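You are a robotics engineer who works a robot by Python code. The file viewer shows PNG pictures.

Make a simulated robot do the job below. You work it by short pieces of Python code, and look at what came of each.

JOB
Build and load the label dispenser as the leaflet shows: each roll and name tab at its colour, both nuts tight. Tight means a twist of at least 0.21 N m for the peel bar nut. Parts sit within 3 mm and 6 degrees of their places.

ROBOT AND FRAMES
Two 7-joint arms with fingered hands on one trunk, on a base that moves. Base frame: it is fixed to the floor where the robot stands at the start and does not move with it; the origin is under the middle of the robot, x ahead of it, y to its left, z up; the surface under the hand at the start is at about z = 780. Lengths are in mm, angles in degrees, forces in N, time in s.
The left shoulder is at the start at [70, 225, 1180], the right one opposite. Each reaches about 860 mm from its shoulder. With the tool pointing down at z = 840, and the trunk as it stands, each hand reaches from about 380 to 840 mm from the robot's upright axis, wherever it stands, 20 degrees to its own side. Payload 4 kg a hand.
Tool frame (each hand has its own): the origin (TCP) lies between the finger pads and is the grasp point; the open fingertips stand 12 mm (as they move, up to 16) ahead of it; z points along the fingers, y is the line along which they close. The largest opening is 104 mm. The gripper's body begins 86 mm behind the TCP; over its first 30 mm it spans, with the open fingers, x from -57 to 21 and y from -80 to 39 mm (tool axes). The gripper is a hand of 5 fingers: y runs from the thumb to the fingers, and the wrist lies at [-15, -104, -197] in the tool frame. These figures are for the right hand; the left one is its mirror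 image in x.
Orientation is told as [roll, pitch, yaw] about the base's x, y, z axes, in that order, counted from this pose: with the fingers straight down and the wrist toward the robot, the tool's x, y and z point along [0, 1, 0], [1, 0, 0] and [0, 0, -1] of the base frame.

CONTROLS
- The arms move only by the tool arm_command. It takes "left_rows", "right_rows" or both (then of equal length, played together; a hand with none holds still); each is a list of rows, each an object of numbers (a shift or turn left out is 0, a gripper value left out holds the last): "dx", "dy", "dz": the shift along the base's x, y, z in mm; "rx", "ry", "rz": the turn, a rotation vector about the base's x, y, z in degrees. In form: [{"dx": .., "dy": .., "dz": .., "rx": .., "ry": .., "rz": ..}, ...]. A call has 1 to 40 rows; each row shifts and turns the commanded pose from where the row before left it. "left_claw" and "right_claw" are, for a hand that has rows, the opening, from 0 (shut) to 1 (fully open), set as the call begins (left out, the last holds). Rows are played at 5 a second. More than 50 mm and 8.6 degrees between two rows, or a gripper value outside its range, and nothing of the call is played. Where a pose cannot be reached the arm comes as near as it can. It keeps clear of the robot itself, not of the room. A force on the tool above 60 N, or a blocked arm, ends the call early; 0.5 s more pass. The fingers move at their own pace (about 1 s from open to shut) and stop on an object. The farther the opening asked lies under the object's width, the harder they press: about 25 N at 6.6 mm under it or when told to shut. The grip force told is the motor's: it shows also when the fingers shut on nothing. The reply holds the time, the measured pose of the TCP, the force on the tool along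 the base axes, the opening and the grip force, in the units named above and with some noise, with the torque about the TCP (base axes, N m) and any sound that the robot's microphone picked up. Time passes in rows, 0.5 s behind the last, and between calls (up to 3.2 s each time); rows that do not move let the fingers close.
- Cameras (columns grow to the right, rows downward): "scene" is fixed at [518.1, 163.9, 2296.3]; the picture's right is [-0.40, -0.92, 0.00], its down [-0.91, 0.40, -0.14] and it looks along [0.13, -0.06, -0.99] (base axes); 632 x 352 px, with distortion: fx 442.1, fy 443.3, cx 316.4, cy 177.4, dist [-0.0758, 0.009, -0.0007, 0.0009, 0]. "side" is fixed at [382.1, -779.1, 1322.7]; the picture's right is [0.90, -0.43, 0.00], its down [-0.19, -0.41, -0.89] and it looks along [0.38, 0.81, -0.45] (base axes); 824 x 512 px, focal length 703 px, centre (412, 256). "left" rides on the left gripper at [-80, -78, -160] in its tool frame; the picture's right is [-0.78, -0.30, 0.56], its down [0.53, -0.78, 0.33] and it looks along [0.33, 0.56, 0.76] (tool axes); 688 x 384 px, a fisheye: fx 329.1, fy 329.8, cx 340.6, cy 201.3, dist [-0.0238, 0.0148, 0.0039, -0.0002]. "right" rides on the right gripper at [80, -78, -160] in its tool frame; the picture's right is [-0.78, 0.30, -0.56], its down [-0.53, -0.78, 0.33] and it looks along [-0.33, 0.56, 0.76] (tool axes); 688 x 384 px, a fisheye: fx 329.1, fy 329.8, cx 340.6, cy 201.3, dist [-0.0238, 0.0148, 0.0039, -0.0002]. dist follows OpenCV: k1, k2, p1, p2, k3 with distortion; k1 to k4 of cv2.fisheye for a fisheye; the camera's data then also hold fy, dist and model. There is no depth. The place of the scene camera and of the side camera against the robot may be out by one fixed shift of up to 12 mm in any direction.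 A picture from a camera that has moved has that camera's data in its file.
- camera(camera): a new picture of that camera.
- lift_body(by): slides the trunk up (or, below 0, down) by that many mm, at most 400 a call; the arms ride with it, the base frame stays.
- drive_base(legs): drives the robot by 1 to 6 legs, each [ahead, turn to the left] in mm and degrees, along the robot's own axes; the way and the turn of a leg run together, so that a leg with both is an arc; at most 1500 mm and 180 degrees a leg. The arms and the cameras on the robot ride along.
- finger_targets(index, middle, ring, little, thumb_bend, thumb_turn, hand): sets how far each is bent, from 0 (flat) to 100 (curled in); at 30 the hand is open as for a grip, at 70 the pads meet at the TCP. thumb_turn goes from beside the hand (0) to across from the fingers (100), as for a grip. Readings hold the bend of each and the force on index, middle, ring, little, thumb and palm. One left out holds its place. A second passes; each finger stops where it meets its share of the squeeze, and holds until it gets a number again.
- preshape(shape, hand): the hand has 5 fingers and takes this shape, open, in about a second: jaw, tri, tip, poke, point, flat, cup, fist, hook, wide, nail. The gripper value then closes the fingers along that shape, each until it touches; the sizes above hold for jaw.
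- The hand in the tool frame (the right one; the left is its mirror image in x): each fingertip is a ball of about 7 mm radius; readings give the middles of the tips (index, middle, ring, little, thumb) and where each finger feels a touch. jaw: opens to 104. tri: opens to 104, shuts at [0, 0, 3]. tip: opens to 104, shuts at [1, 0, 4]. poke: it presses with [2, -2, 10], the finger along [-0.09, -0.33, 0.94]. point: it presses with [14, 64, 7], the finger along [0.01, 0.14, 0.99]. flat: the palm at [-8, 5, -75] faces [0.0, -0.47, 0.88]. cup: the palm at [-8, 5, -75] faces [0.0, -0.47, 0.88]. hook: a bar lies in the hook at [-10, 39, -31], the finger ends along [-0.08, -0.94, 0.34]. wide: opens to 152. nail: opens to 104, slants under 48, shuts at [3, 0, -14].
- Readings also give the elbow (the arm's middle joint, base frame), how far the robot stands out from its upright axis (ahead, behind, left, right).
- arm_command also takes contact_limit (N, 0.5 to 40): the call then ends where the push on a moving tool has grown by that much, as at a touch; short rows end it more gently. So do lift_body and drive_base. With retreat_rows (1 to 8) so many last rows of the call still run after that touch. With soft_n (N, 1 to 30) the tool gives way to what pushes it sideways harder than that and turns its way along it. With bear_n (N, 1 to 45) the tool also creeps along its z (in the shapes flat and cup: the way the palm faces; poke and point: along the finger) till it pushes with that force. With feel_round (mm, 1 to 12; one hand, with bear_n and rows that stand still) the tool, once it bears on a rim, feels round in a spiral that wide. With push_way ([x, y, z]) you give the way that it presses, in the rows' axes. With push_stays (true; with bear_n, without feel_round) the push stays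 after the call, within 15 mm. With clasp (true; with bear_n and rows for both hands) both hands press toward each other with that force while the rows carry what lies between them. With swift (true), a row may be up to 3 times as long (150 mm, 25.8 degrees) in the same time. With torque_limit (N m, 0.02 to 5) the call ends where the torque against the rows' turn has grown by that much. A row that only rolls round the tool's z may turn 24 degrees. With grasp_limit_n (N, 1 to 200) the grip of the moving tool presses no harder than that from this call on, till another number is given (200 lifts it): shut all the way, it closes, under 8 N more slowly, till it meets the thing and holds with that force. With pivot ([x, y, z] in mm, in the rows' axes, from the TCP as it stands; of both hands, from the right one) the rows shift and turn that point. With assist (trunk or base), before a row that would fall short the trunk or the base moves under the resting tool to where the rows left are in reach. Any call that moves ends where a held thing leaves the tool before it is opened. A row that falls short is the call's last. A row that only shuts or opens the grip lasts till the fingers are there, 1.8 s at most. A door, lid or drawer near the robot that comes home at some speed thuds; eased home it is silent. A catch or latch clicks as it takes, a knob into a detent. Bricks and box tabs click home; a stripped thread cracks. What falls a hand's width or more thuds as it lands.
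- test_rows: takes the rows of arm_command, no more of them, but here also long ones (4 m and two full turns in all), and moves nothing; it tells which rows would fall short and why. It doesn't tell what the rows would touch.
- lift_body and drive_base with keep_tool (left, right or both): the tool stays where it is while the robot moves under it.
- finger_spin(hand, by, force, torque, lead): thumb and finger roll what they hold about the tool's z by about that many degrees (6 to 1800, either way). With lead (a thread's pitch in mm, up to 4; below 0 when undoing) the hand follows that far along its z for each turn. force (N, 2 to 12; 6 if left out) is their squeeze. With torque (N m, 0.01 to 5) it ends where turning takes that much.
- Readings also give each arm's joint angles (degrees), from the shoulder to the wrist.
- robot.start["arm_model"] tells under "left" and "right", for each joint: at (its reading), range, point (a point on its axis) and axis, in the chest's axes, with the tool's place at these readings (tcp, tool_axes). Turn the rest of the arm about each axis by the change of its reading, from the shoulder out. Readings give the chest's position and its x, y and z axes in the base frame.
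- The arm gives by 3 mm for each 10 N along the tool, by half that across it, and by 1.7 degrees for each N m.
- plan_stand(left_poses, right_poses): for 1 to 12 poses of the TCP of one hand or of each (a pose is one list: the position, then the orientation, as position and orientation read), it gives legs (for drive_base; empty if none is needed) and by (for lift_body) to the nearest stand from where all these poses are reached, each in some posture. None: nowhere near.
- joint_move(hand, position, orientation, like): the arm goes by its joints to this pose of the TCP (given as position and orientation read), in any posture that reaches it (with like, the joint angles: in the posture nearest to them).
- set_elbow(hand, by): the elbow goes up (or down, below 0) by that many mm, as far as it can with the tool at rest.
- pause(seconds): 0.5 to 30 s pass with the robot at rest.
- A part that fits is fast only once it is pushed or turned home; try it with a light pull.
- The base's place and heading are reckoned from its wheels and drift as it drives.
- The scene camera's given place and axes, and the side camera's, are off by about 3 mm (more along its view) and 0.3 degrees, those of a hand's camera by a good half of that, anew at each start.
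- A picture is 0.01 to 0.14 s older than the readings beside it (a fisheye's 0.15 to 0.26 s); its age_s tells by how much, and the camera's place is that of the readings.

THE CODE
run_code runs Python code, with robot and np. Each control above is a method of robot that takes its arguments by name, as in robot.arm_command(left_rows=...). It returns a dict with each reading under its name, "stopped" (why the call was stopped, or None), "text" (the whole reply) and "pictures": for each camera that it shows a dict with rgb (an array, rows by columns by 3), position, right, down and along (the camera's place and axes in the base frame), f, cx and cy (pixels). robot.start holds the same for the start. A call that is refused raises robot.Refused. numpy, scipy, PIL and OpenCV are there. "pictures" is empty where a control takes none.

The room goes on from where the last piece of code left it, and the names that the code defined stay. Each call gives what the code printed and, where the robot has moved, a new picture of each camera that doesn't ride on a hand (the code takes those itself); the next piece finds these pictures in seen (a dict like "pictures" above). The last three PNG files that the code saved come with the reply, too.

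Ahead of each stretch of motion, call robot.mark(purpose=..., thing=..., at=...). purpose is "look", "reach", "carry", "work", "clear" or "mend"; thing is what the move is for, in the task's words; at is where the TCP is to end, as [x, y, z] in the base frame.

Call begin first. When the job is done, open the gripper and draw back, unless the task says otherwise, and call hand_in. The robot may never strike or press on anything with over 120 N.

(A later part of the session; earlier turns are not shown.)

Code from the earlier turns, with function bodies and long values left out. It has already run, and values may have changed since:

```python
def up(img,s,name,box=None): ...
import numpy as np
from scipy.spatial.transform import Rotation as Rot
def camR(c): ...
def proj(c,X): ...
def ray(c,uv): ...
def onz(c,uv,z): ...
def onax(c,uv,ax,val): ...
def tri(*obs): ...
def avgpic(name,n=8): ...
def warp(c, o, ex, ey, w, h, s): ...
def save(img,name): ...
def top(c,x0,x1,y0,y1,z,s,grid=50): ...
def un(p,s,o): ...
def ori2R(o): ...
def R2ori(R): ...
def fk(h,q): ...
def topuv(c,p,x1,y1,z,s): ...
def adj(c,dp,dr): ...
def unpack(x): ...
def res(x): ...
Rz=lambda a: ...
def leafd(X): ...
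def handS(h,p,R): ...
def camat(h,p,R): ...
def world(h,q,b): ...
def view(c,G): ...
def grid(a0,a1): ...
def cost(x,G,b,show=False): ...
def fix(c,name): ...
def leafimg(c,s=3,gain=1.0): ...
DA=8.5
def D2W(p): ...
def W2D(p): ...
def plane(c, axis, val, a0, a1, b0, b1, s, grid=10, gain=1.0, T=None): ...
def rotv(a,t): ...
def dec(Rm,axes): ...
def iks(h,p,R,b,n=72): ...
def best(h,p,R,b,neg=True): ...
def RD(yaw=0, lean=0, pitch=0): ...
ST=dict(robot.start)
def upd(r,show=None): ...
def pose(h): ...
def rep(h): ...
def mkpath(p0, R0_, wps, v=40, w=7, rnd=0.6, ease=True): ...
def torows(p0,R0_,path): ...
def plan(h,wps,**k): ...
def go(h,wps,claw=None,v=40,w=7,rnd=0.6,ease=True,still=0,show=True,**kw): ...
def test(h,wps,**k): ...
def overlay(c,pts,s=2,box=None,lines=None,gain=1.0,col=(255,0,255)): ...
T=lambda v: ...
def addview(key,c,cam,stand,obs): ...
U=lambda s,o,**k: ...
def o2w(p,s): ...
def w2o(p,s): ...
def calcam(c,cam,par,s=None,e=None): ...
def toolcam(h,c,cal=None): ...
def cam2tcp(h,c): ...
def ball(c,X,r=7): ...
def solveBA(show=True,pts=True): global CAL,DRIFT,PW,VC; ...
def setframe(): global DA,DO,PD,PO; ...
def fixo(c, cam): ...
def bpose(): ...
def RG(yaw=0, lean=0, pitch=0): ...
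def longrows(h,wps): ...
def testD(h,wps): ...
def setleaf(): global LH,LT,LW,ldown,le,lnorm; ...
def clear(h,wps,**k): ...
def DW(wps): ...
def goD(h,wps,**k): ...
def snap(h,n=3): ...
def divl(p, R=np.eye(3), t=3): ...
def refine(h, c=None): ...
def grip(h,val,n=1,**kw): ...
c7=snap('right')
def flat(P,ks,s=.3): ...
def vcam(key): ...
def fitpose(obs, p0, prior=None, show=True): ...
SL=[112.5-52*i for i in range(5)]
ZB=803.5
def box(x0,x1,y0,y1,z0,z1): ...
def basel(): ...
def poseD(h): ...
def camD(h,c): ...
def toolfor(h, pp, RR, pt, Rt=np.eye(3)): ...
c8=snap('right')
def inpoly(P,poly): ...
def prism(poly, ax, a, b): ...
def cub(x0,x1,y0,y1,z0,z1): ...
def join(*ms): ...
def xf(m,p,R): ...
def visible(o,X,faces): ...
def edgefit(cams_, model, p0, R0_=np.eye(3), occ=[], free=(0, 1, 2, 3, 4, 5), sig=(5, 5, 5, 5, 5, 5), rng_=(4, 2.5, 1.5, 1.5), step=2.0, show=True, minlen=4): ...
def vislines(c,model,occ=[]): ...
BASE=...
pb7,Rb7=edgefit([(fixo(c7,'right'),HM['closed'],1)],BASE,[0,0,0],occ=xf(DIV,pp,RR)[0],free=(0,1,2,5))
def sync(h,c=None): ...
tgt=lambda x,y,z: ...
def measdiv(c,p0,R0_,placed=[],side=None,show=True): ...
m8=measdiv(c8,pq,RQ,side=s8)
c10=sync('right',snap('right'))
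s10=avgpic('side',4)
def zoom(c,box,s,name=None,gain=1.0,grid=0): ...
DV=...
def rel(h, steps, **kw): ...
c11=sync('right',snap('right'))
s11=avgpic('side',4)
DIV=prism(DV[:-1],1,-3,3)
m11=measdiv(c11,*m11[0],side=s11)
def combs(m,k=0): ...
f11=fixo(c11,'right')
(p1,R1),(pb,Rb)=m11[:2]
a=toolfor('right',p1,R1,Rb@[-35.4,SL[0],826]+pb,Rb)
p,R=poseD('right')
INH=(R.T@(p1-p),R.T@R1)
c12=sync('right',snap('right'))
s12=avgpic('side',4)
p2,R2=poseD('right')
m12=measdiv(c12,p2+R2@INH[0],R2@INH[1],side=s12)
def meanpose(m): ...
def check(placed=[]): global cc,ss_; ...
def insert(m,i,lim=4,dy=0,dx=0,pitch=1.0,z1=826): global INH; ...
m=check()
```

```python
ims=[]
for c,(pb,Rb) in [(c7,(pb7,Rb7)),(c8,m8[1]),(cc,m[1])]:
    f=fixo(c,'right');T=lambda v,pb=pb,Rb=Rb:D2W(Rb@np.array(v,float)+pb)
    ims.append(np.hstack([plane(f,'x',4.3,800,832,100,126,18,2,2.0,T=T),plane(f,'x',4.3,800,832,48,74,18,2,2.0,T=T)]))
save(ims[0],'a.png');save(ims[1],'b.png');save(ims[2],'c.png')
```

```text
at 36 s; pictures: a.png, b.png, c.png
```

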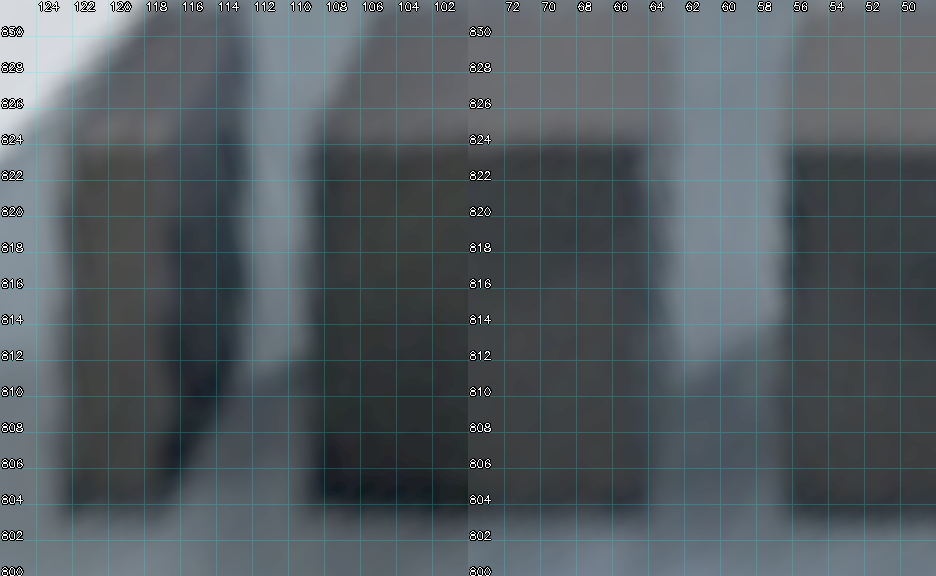

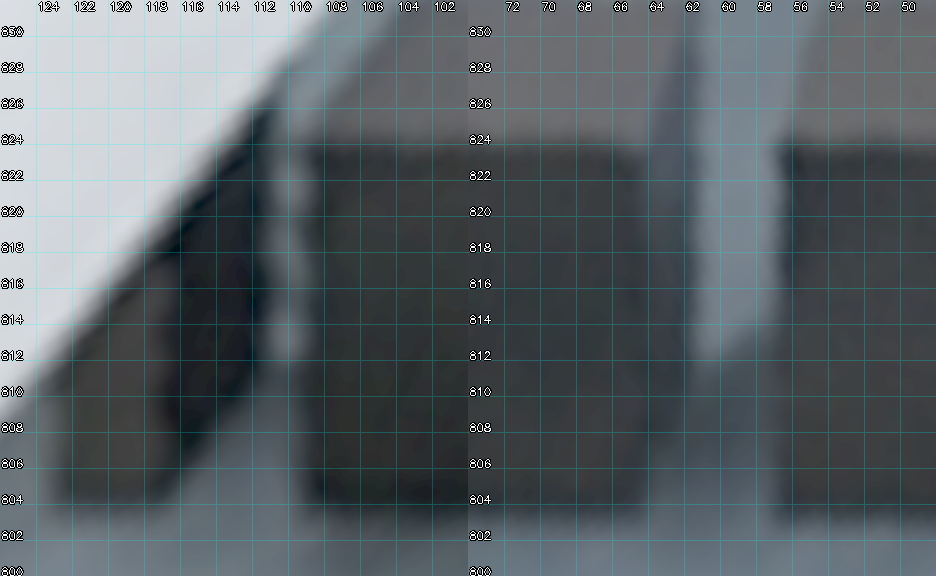

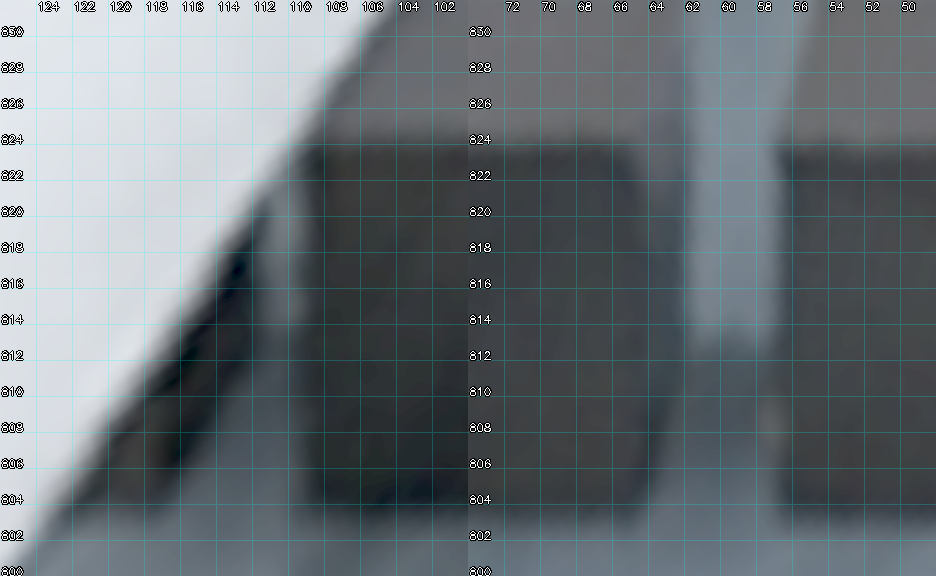

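```python
p,R=poseD('right');p1,R1=meanpose(m);INH=(R.T@(p1-p),R.T@R1)
r=rel('right',[(0,-0.25,0)]*9+[(0,0,0)]*3,bear_n=2,push_way=[0,0,-1]);print(r['text'].split('chest axes')[1])
m=check()
zoom(cc,(200,180,410,350),6,'a.png',1.5);zoom(ss_,(215,190,335,290),10,'b.png',1.3)
```

```text
t 38.7 right D [ -6.86 110.44 871.3 ] ori [-38.1    6.4   97.94] F [-0.69 -0.5   0.9 ] M [-0.   -0.02  0.02] w 0.0 gf 25.0 ff [16.8, 2.9, 3.7, 0.5, 23.9, 0.0] 
   q [35.7, 57.6, -98.6, 122.5, -21.1, -54.8, 33.4] elb [658.8, -133.8, 1193.9] stopped None
: [[0.6876, 0.726, -0.0001], [-0.726, 0.6876, 0.0], [0.0001, 0.0001, 1.0]]
meanF [0.2  0.23 1.03]
[ -9.96 112.1  870.44]
base [0.41 1.62 0.05] 0.07 plate rel [-34.87 110.39 823.2 ] [-0.01 -0.66  1.35]
  with side [-35.01 110.3  823.35] [-0.02 -0.65  1.37]
[[10.811149679180843, 111.46996655520354, 823.7200319227695], [66.99179225570197, 112.79678164759588, 824.3642068988331]]
at 39 s; pictures: scene, side, a.png, b.png
```

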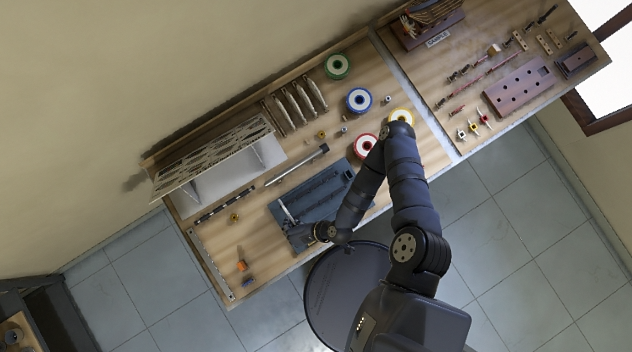

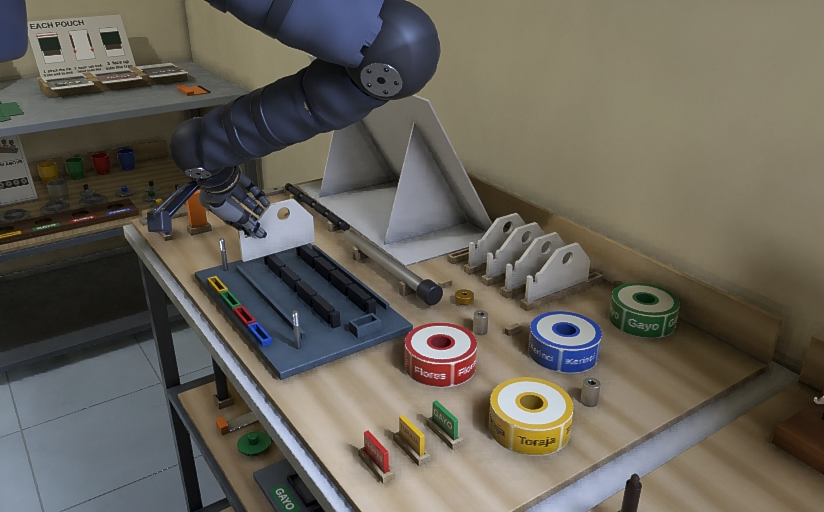

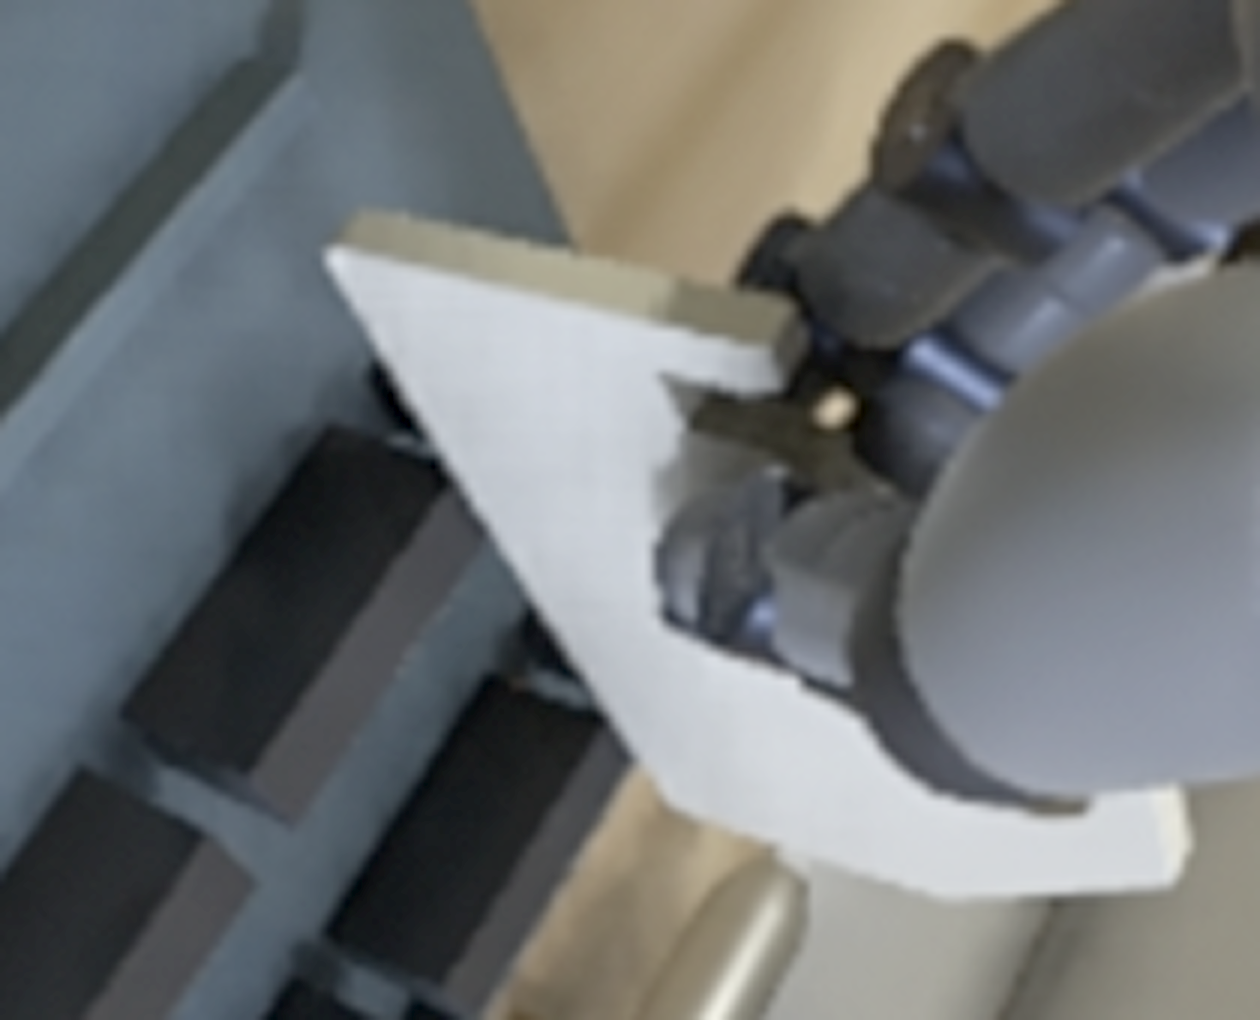

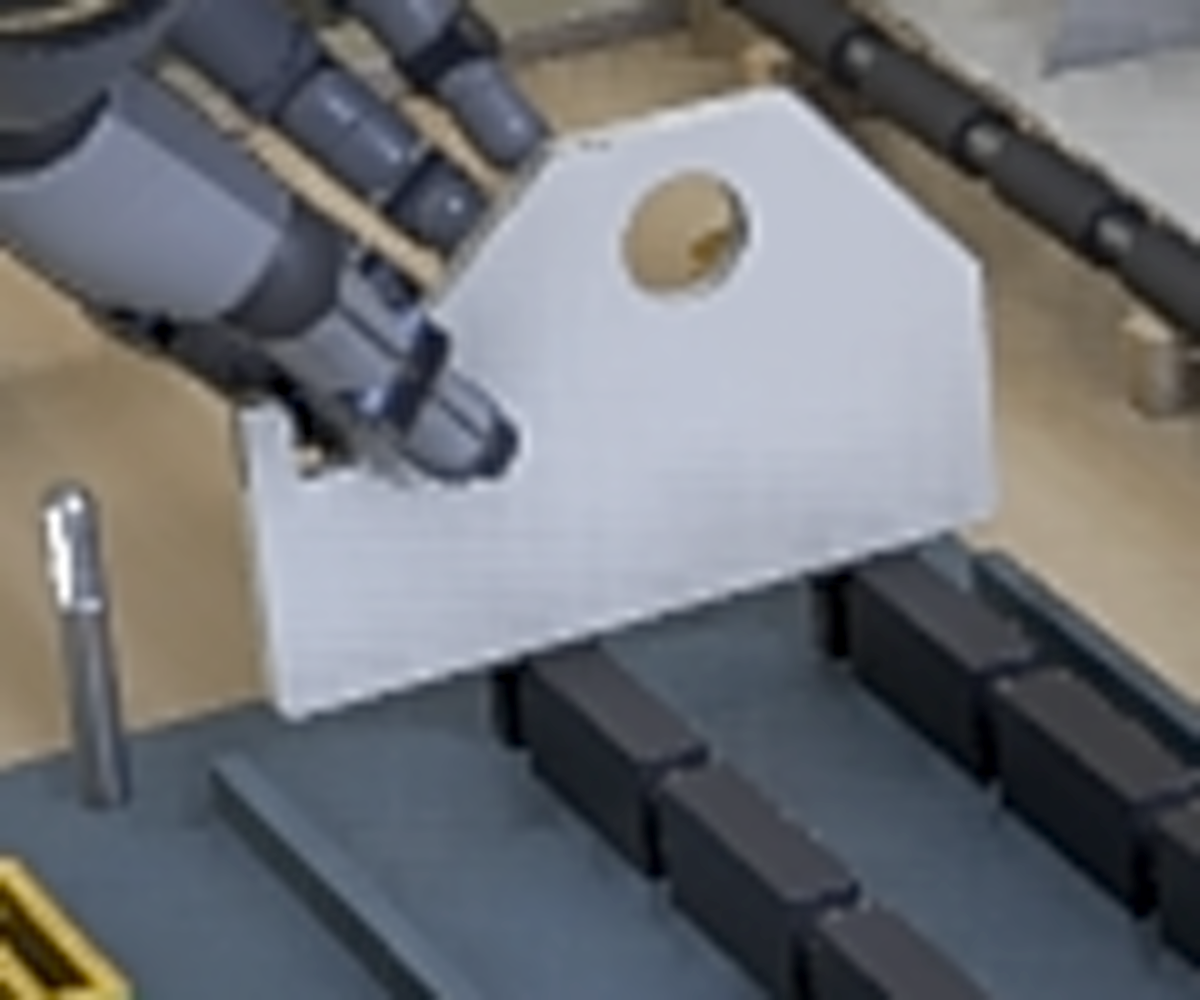

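```python
p,R=poseD('right');p1,R1=meanpose(m);INH=(R.T@(p1-p),R.T@R1)
robot.mark(purpose='work',thing='first divider',at=D2W([-10,113,850]).round().tolist())
r=rel('right',[(-0.1,0.55,0)]*3+[(0,0,0)],bear_n=2,push_way=[0,0,-1])
r=rel('right',[(0,0,0)]*7,bear_n=12,push_way=[0,0,-1]);print(r['text'].split('chest axes')[1]);print(ST['right_mean force'])
m=check()
zoom(cc,(200,180,410,350),6,'a.png',1.5);zoom(ss_,(215,190,335,290),10,'b.png',1.3)
```

```text
t 40.5 right D [ -8.11 112.76 871.7 ] ori [-38.     6.4   97.94] F [-0.59 -0.52  2.  ] M [-0.03 -0.04  0.05] w 0.0 gf 25.2 ff [16.6, 2.8, 3.7, 0.7, 24.2, 0.1] 
   q [35.7, 57.3, -98.5, 122.3, -20.9, -55.0, 33.3] elb [656.1, -130.8, 1187.5] stopped None
t 42.4 right D [ -8.01 114.06 870.3 ] ori [-38.1    6.4   98.04] F [-0.26 -1.68 12.  ] M [-0.1  -0.19 -0.05] w 0.0 gf 24.7 ff [16.6, 3.2, 2.6, 2.5, 26.3, 0.0] 
   q [35.5, 57.0, -98.4, 121.9, -21.0, -54.8, 33.3] elb [657.5, -130.4, 1185.1] stopped None
: [[0.6877, 0.726, 0.001], [-0.726, 0.6877, -0.0005], [-0.0011, -0.0004, 1.0]]
[-0.03, -0.85, 9.7]
meanF [-0.73 -0.71 11.75]
[-11.3  113.65 867.87]
base [ 0.57  0.28 -1.16] -0.03 plate rel [-35.58 111.91 822.3 ] [-2.08 -1.6   1.05]
  with side [-35.63 111.85 822.38] [-2.11 -1.64  1.06]
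[[10.090774867603582, 112.7689318590508, 823.5530393388448], [66.25957635575449, 113.82448432046714, 825.0995025249235]]
at 43 s; pictures: scene, side, a.png, b.png
```

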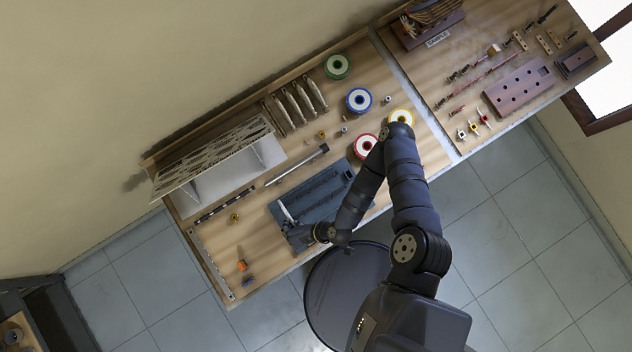

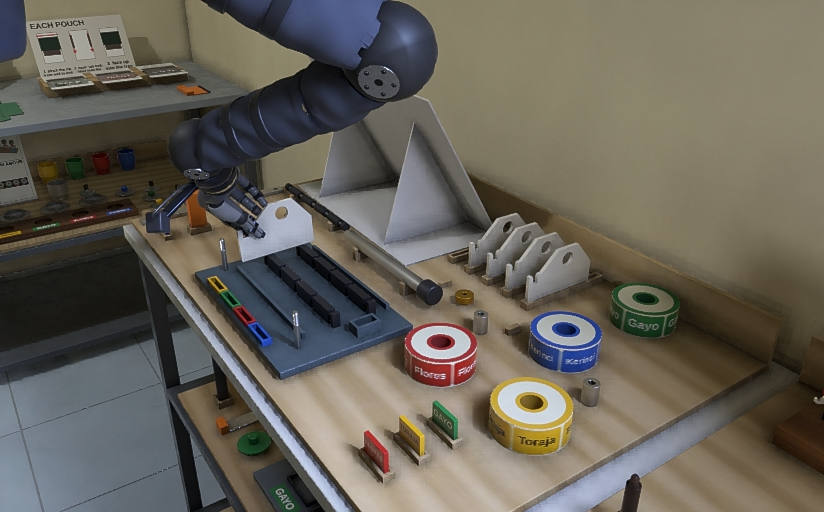

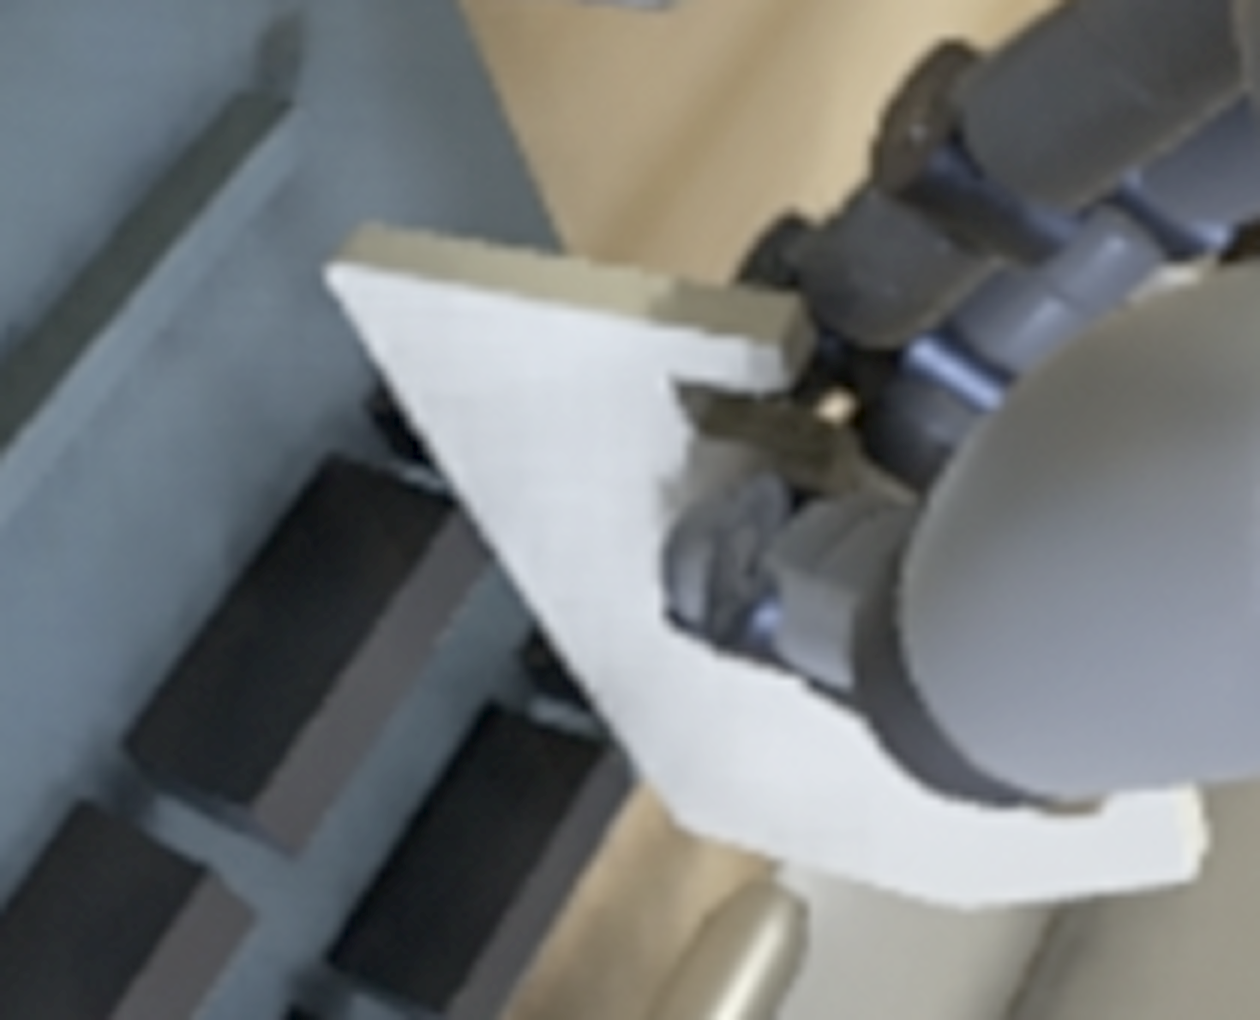

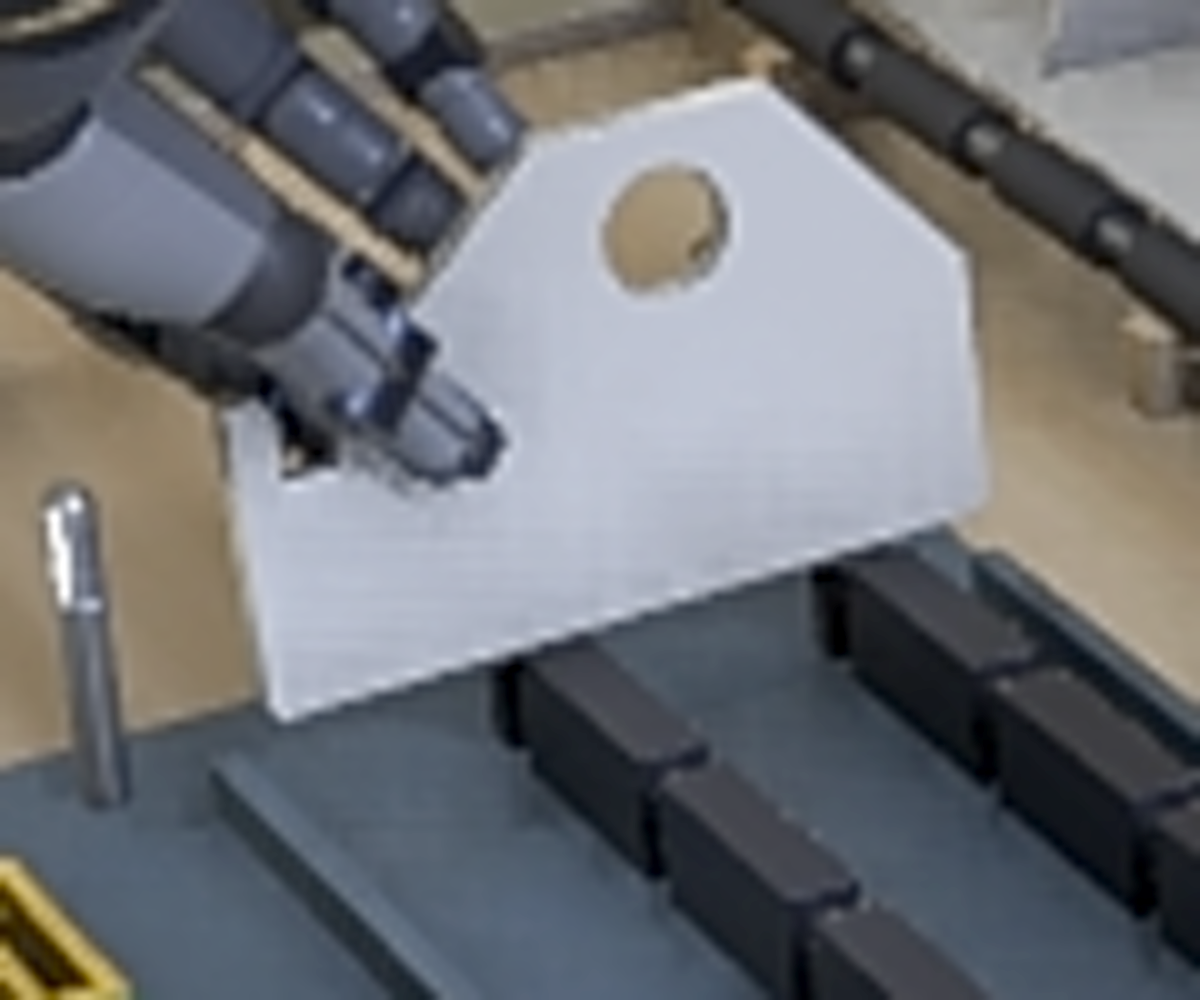

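```python
M=[];F=[]
for i in range(4):
    upd(robot.pause(seconds=0.5));M.append(np.array(ST['right_moment'])@Rz(DA));F.append(np.array(ST['right_mean force'])@Rz(DA))
print(np.array(M),np.mean(M,0),np.mean(F,0))
f=fixo(cc,'right');pb,Rb=m[1];T=lambda v:D2W(Rb@np.array(v,float)+pb)
save(np.hstack([plane(f,'x',4.3,800,832,100,126,22,2,1.5,T=T),plane(f,'x',60.5,800,832,100,126,22,2,1.5,T=T)]),'a.png')
zoom(cc,(255,240,315,315),16,'b.png',1.8)
```

```text
[[-0.08 -0.12 -0.06]
 [-0.12 -0.11 -0.04]
 [-0.11 -0.11 -0.01]
 [-0.1  -0.17  0.01]] [-0.1  -0.13 -0.03] [-0.66 -0.71 12.06]
at 45 s; pictures: scene, side, a.png, b.png
```

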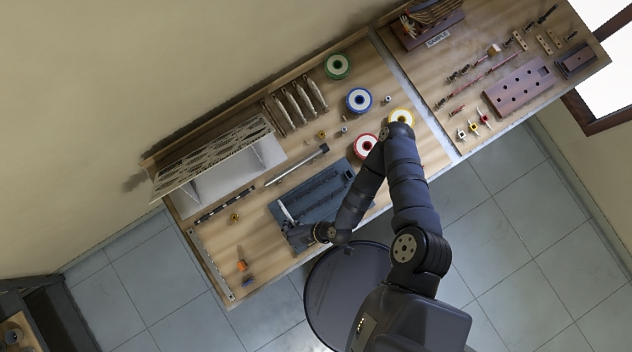

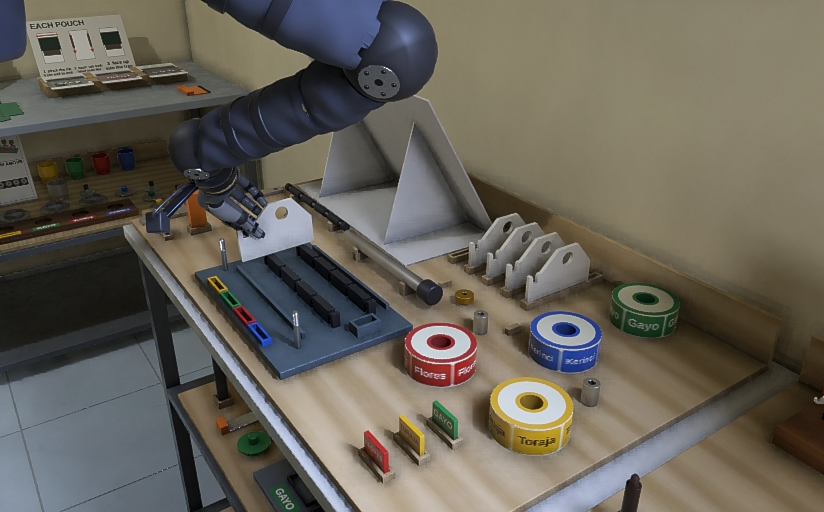

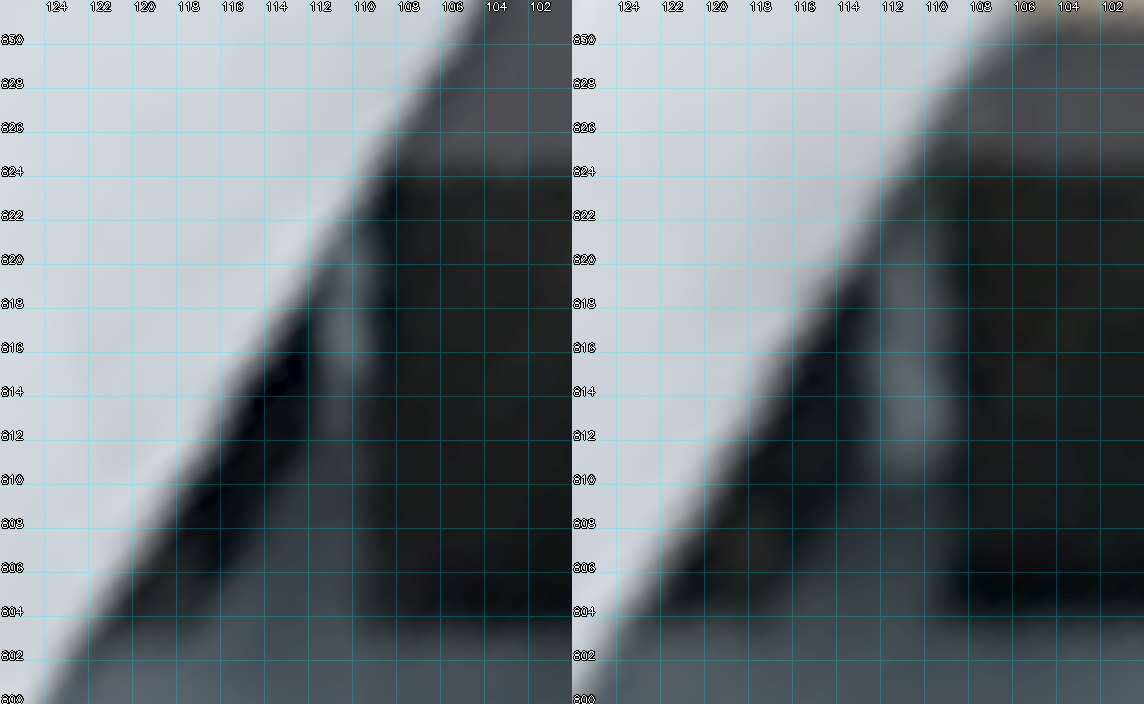

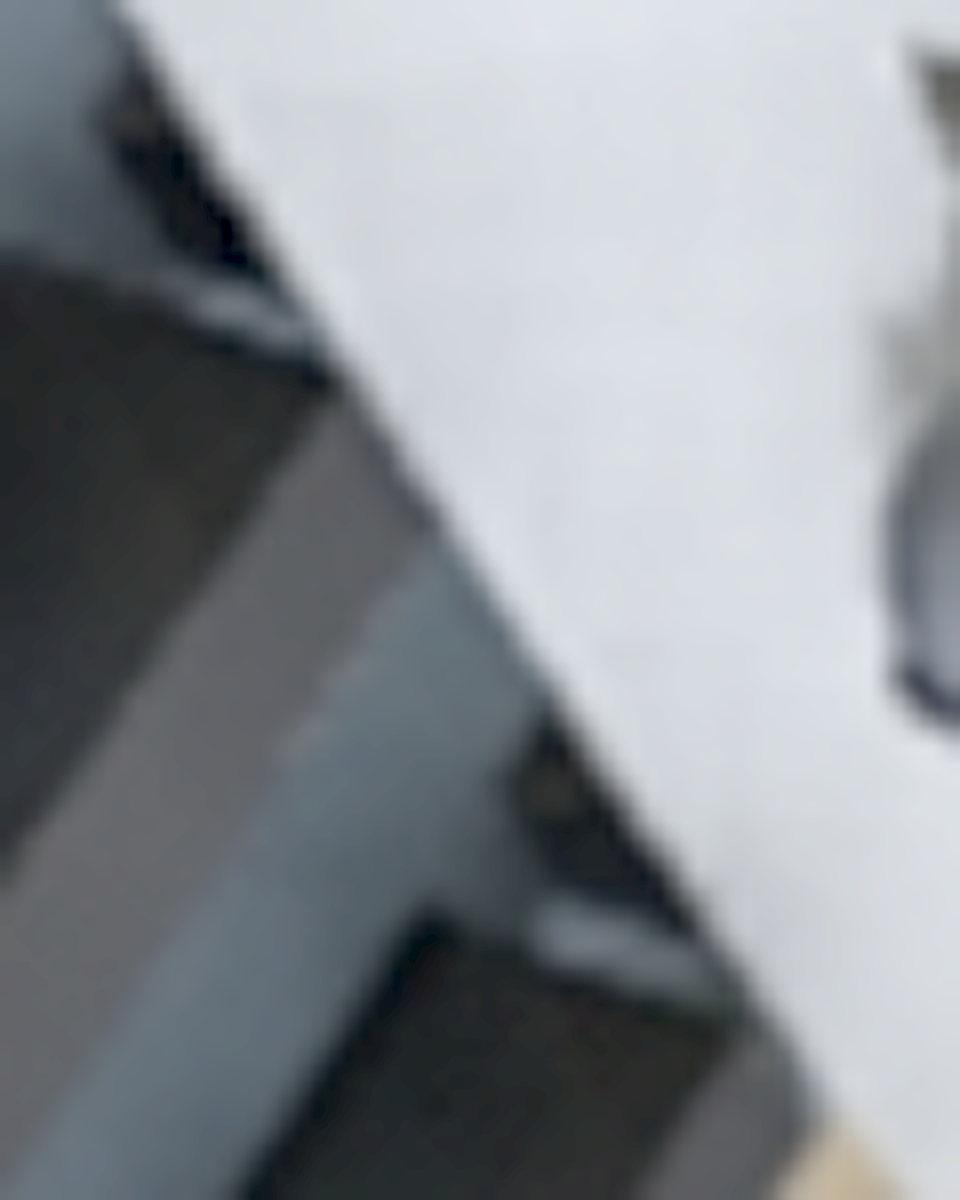

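```python
p,R=poseD('right');p1,R1=meanpose(m);INH=(R.T@(p1-p),R.T@R1)
r=rel('right',[(0,0,0)]*2+[(0,0,0,-1.5,0.15,-0.45)]*3+[(0,0,0)]+[(0,0.3,0)]*6+[(0,0,0)]*2,bear_n=2,push_way=[0,0,-1],pivot=(Rz(DA)@[21,-3.5,-45]).tolist())
m=check()
zoom(cc,(200,180,410,350),6,'a.png',1.5);zoom(ss_,(215,190,335,290),10,'b.png',1.3)
```

```text
t 48.0 right D [ -7.08 118.06 869.9 ] ori [-36.9   10.6   97.04] F [-0.64 -0.2   2.3 ] M [-0.04 -0.12  0.01] w 0.0 gf 25.1 ff [16.9, 2.5, 1.2, 2.2, 23.8, 0.0] 
   q [37.9, 54.6, -98.3, 122.0, -12.8, -59.2, 28.3] elb [661.4, -115.4, 1185.6] stopped None
meanF [-0.43 -0.88  1.71]
[ -9.06 117.82 868.11]
base [ 1.29  0.49 -0.87] -0.04 plate rel [-34.34 114.3  821.24] [-4.48 -2.19 -0.07]
  with side [-34.09 114.45 821.11] [-4.46 -2.17 -0.11]
[[11.331071135183553, 114.31637612555717, 822.9857629442605], [67.49002465628439, 114.33589151696067, 825.1332169168376]]
at 48 s; pictures: scene, side, a.png, b.png
```

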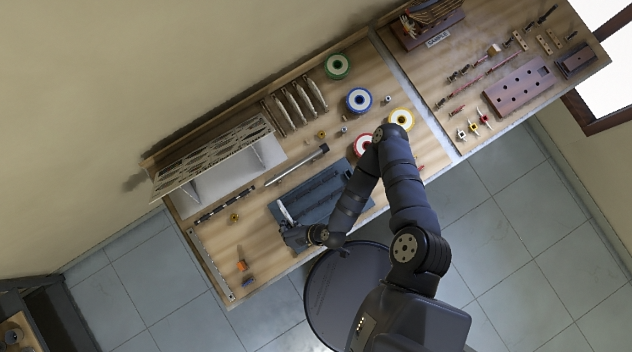

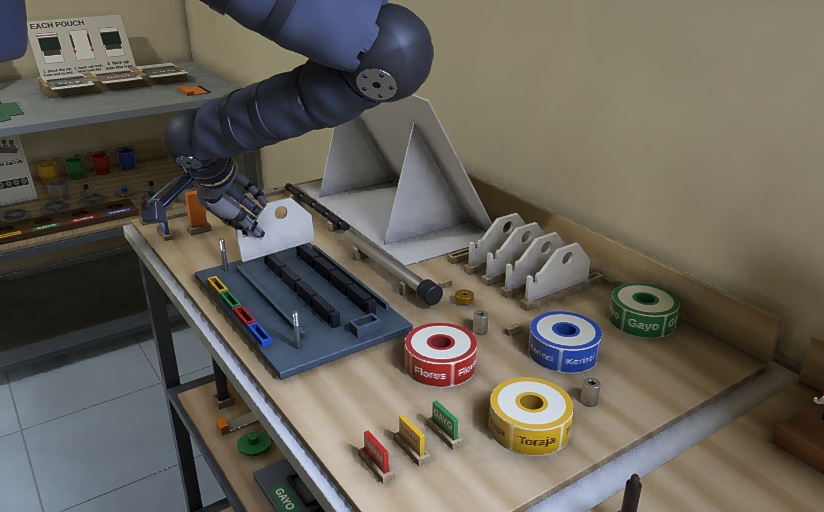

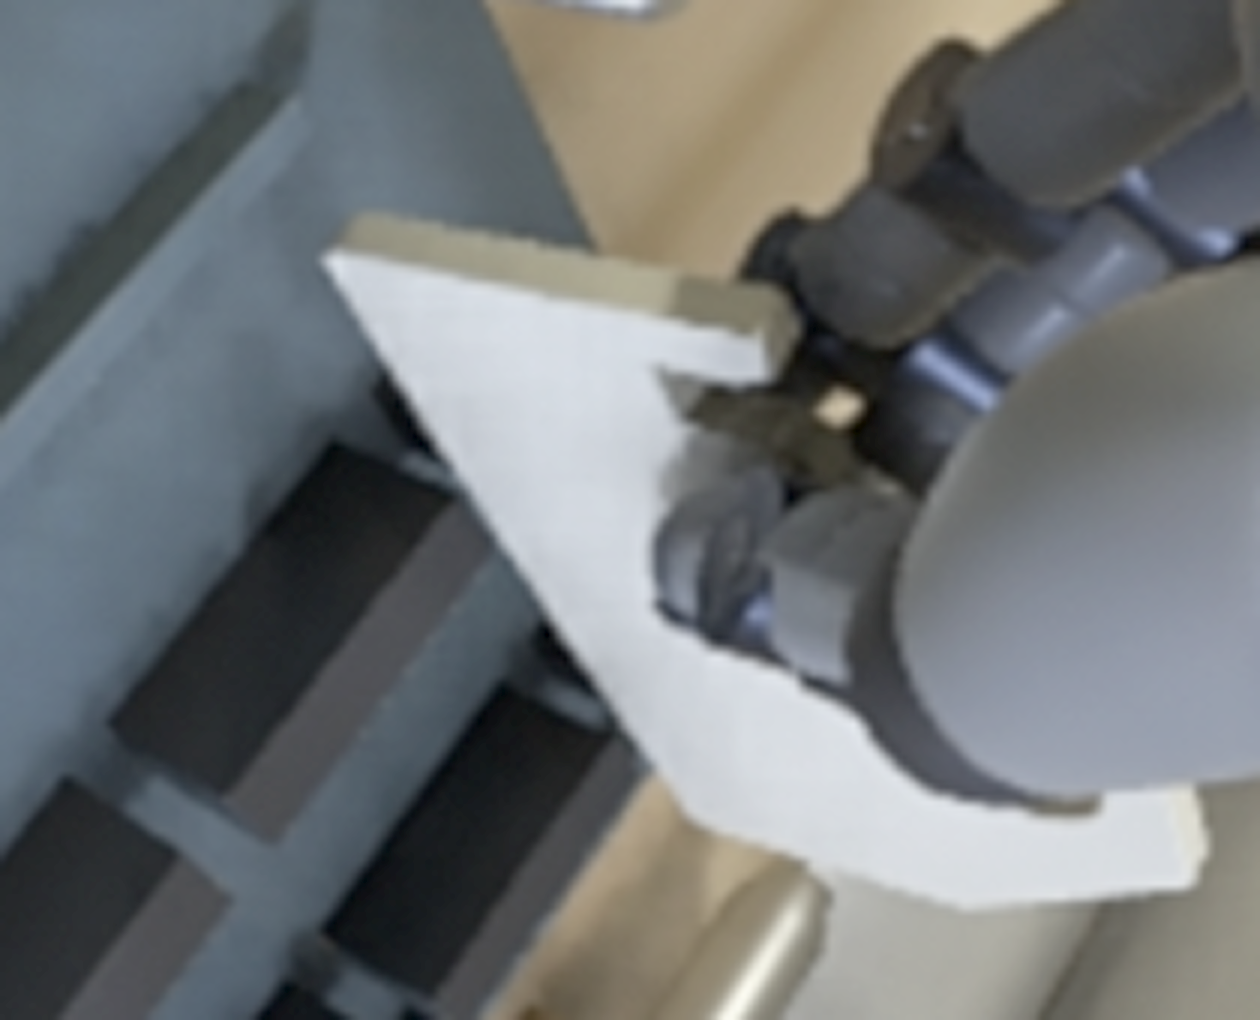

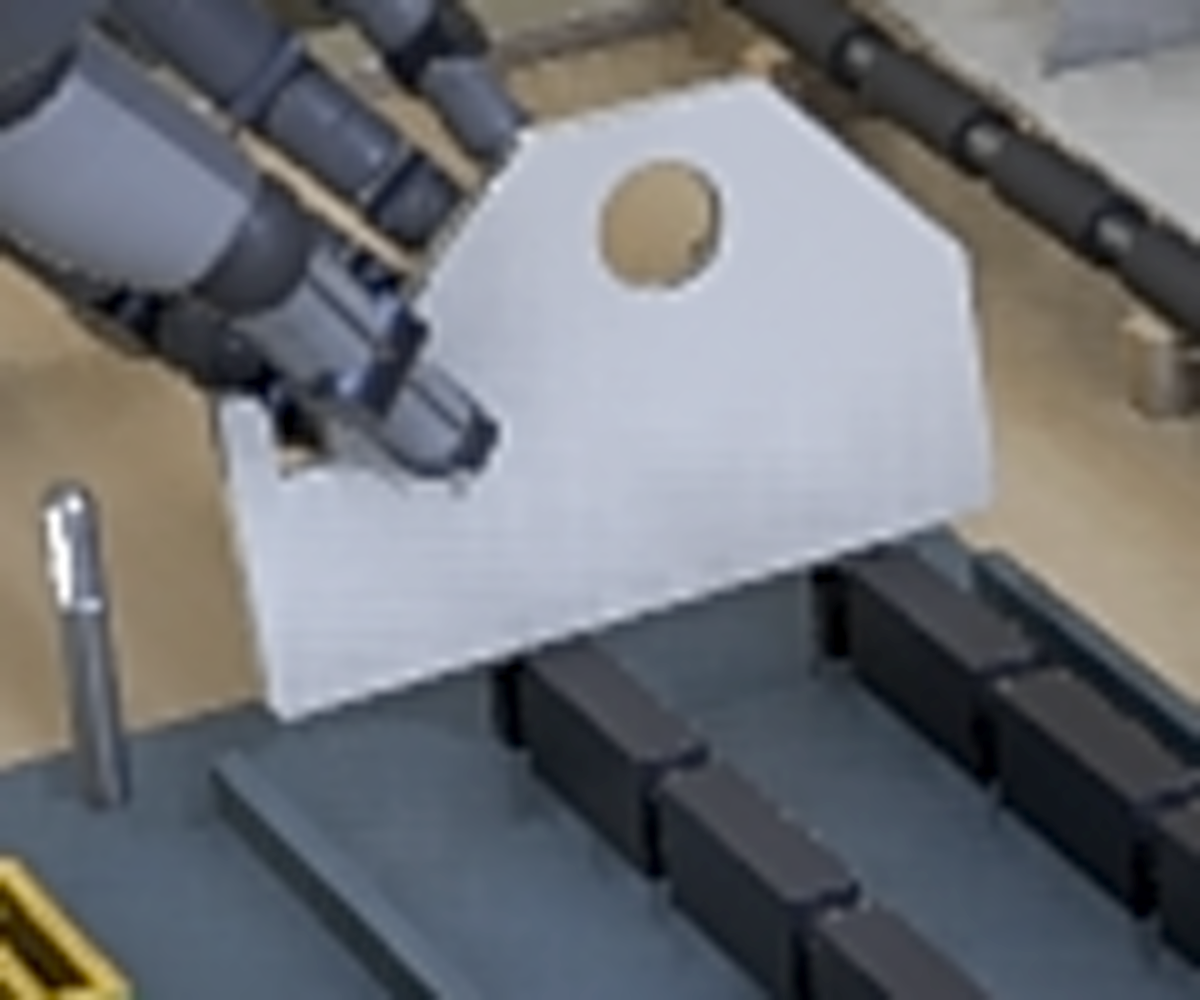

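```python
p,R=poseD('right');p1,R1=meanpose(m);INH=(R.T@(p1-p),R.T@R1)
r=rel('right',[(0,0,0,0,0,-0.35)]*7+[(0,0,0)]*2,bear_n=2,push_way=[0,0,-1],pivot=(Rz(DA)@[20,-3.5,-45]).tolist())
m=check()
zoom(cc,(200,180,410,350),6,'a.png',1.5);zoom(ss_,(215,190,335,290),10,'b.png',1.3)
```

```text
t 50.4 right D [ -6.61 118.49 866.5 ] ori [-36.7   10.8   94.44] F [-0.31 -1.37  1.  ] M [-0.07 -0.03  0.03] w 0.0 gf 25.1 ff [15.1, 2.5, 1.8, 2.7, 24.2, 0.0] 
   q [37.3, 53.3, -97.5, 121.4, -12.2, -61.6, 29.4] elb [659.9, -106.1, 1177.4] stopped None
meanF [-0.38 -1.8   0.82]
[ -8.87 119.1  866.48]
base [0.83 0.87 0.04] -0.08 plate rel [-35.84 115.25 820.07] [-5.35  2.67 -0.87]
  with side [-37.04 114.61 821.17] [-5.38  2.8  -0.67]
[[9.80483703823732, 114.45469515473047, 817.9762918853638], [65.93735250012739, 113.48058730154624, 815.4010595053569]]
at 51 s; pictures: scene, side, a.png, b.png
```

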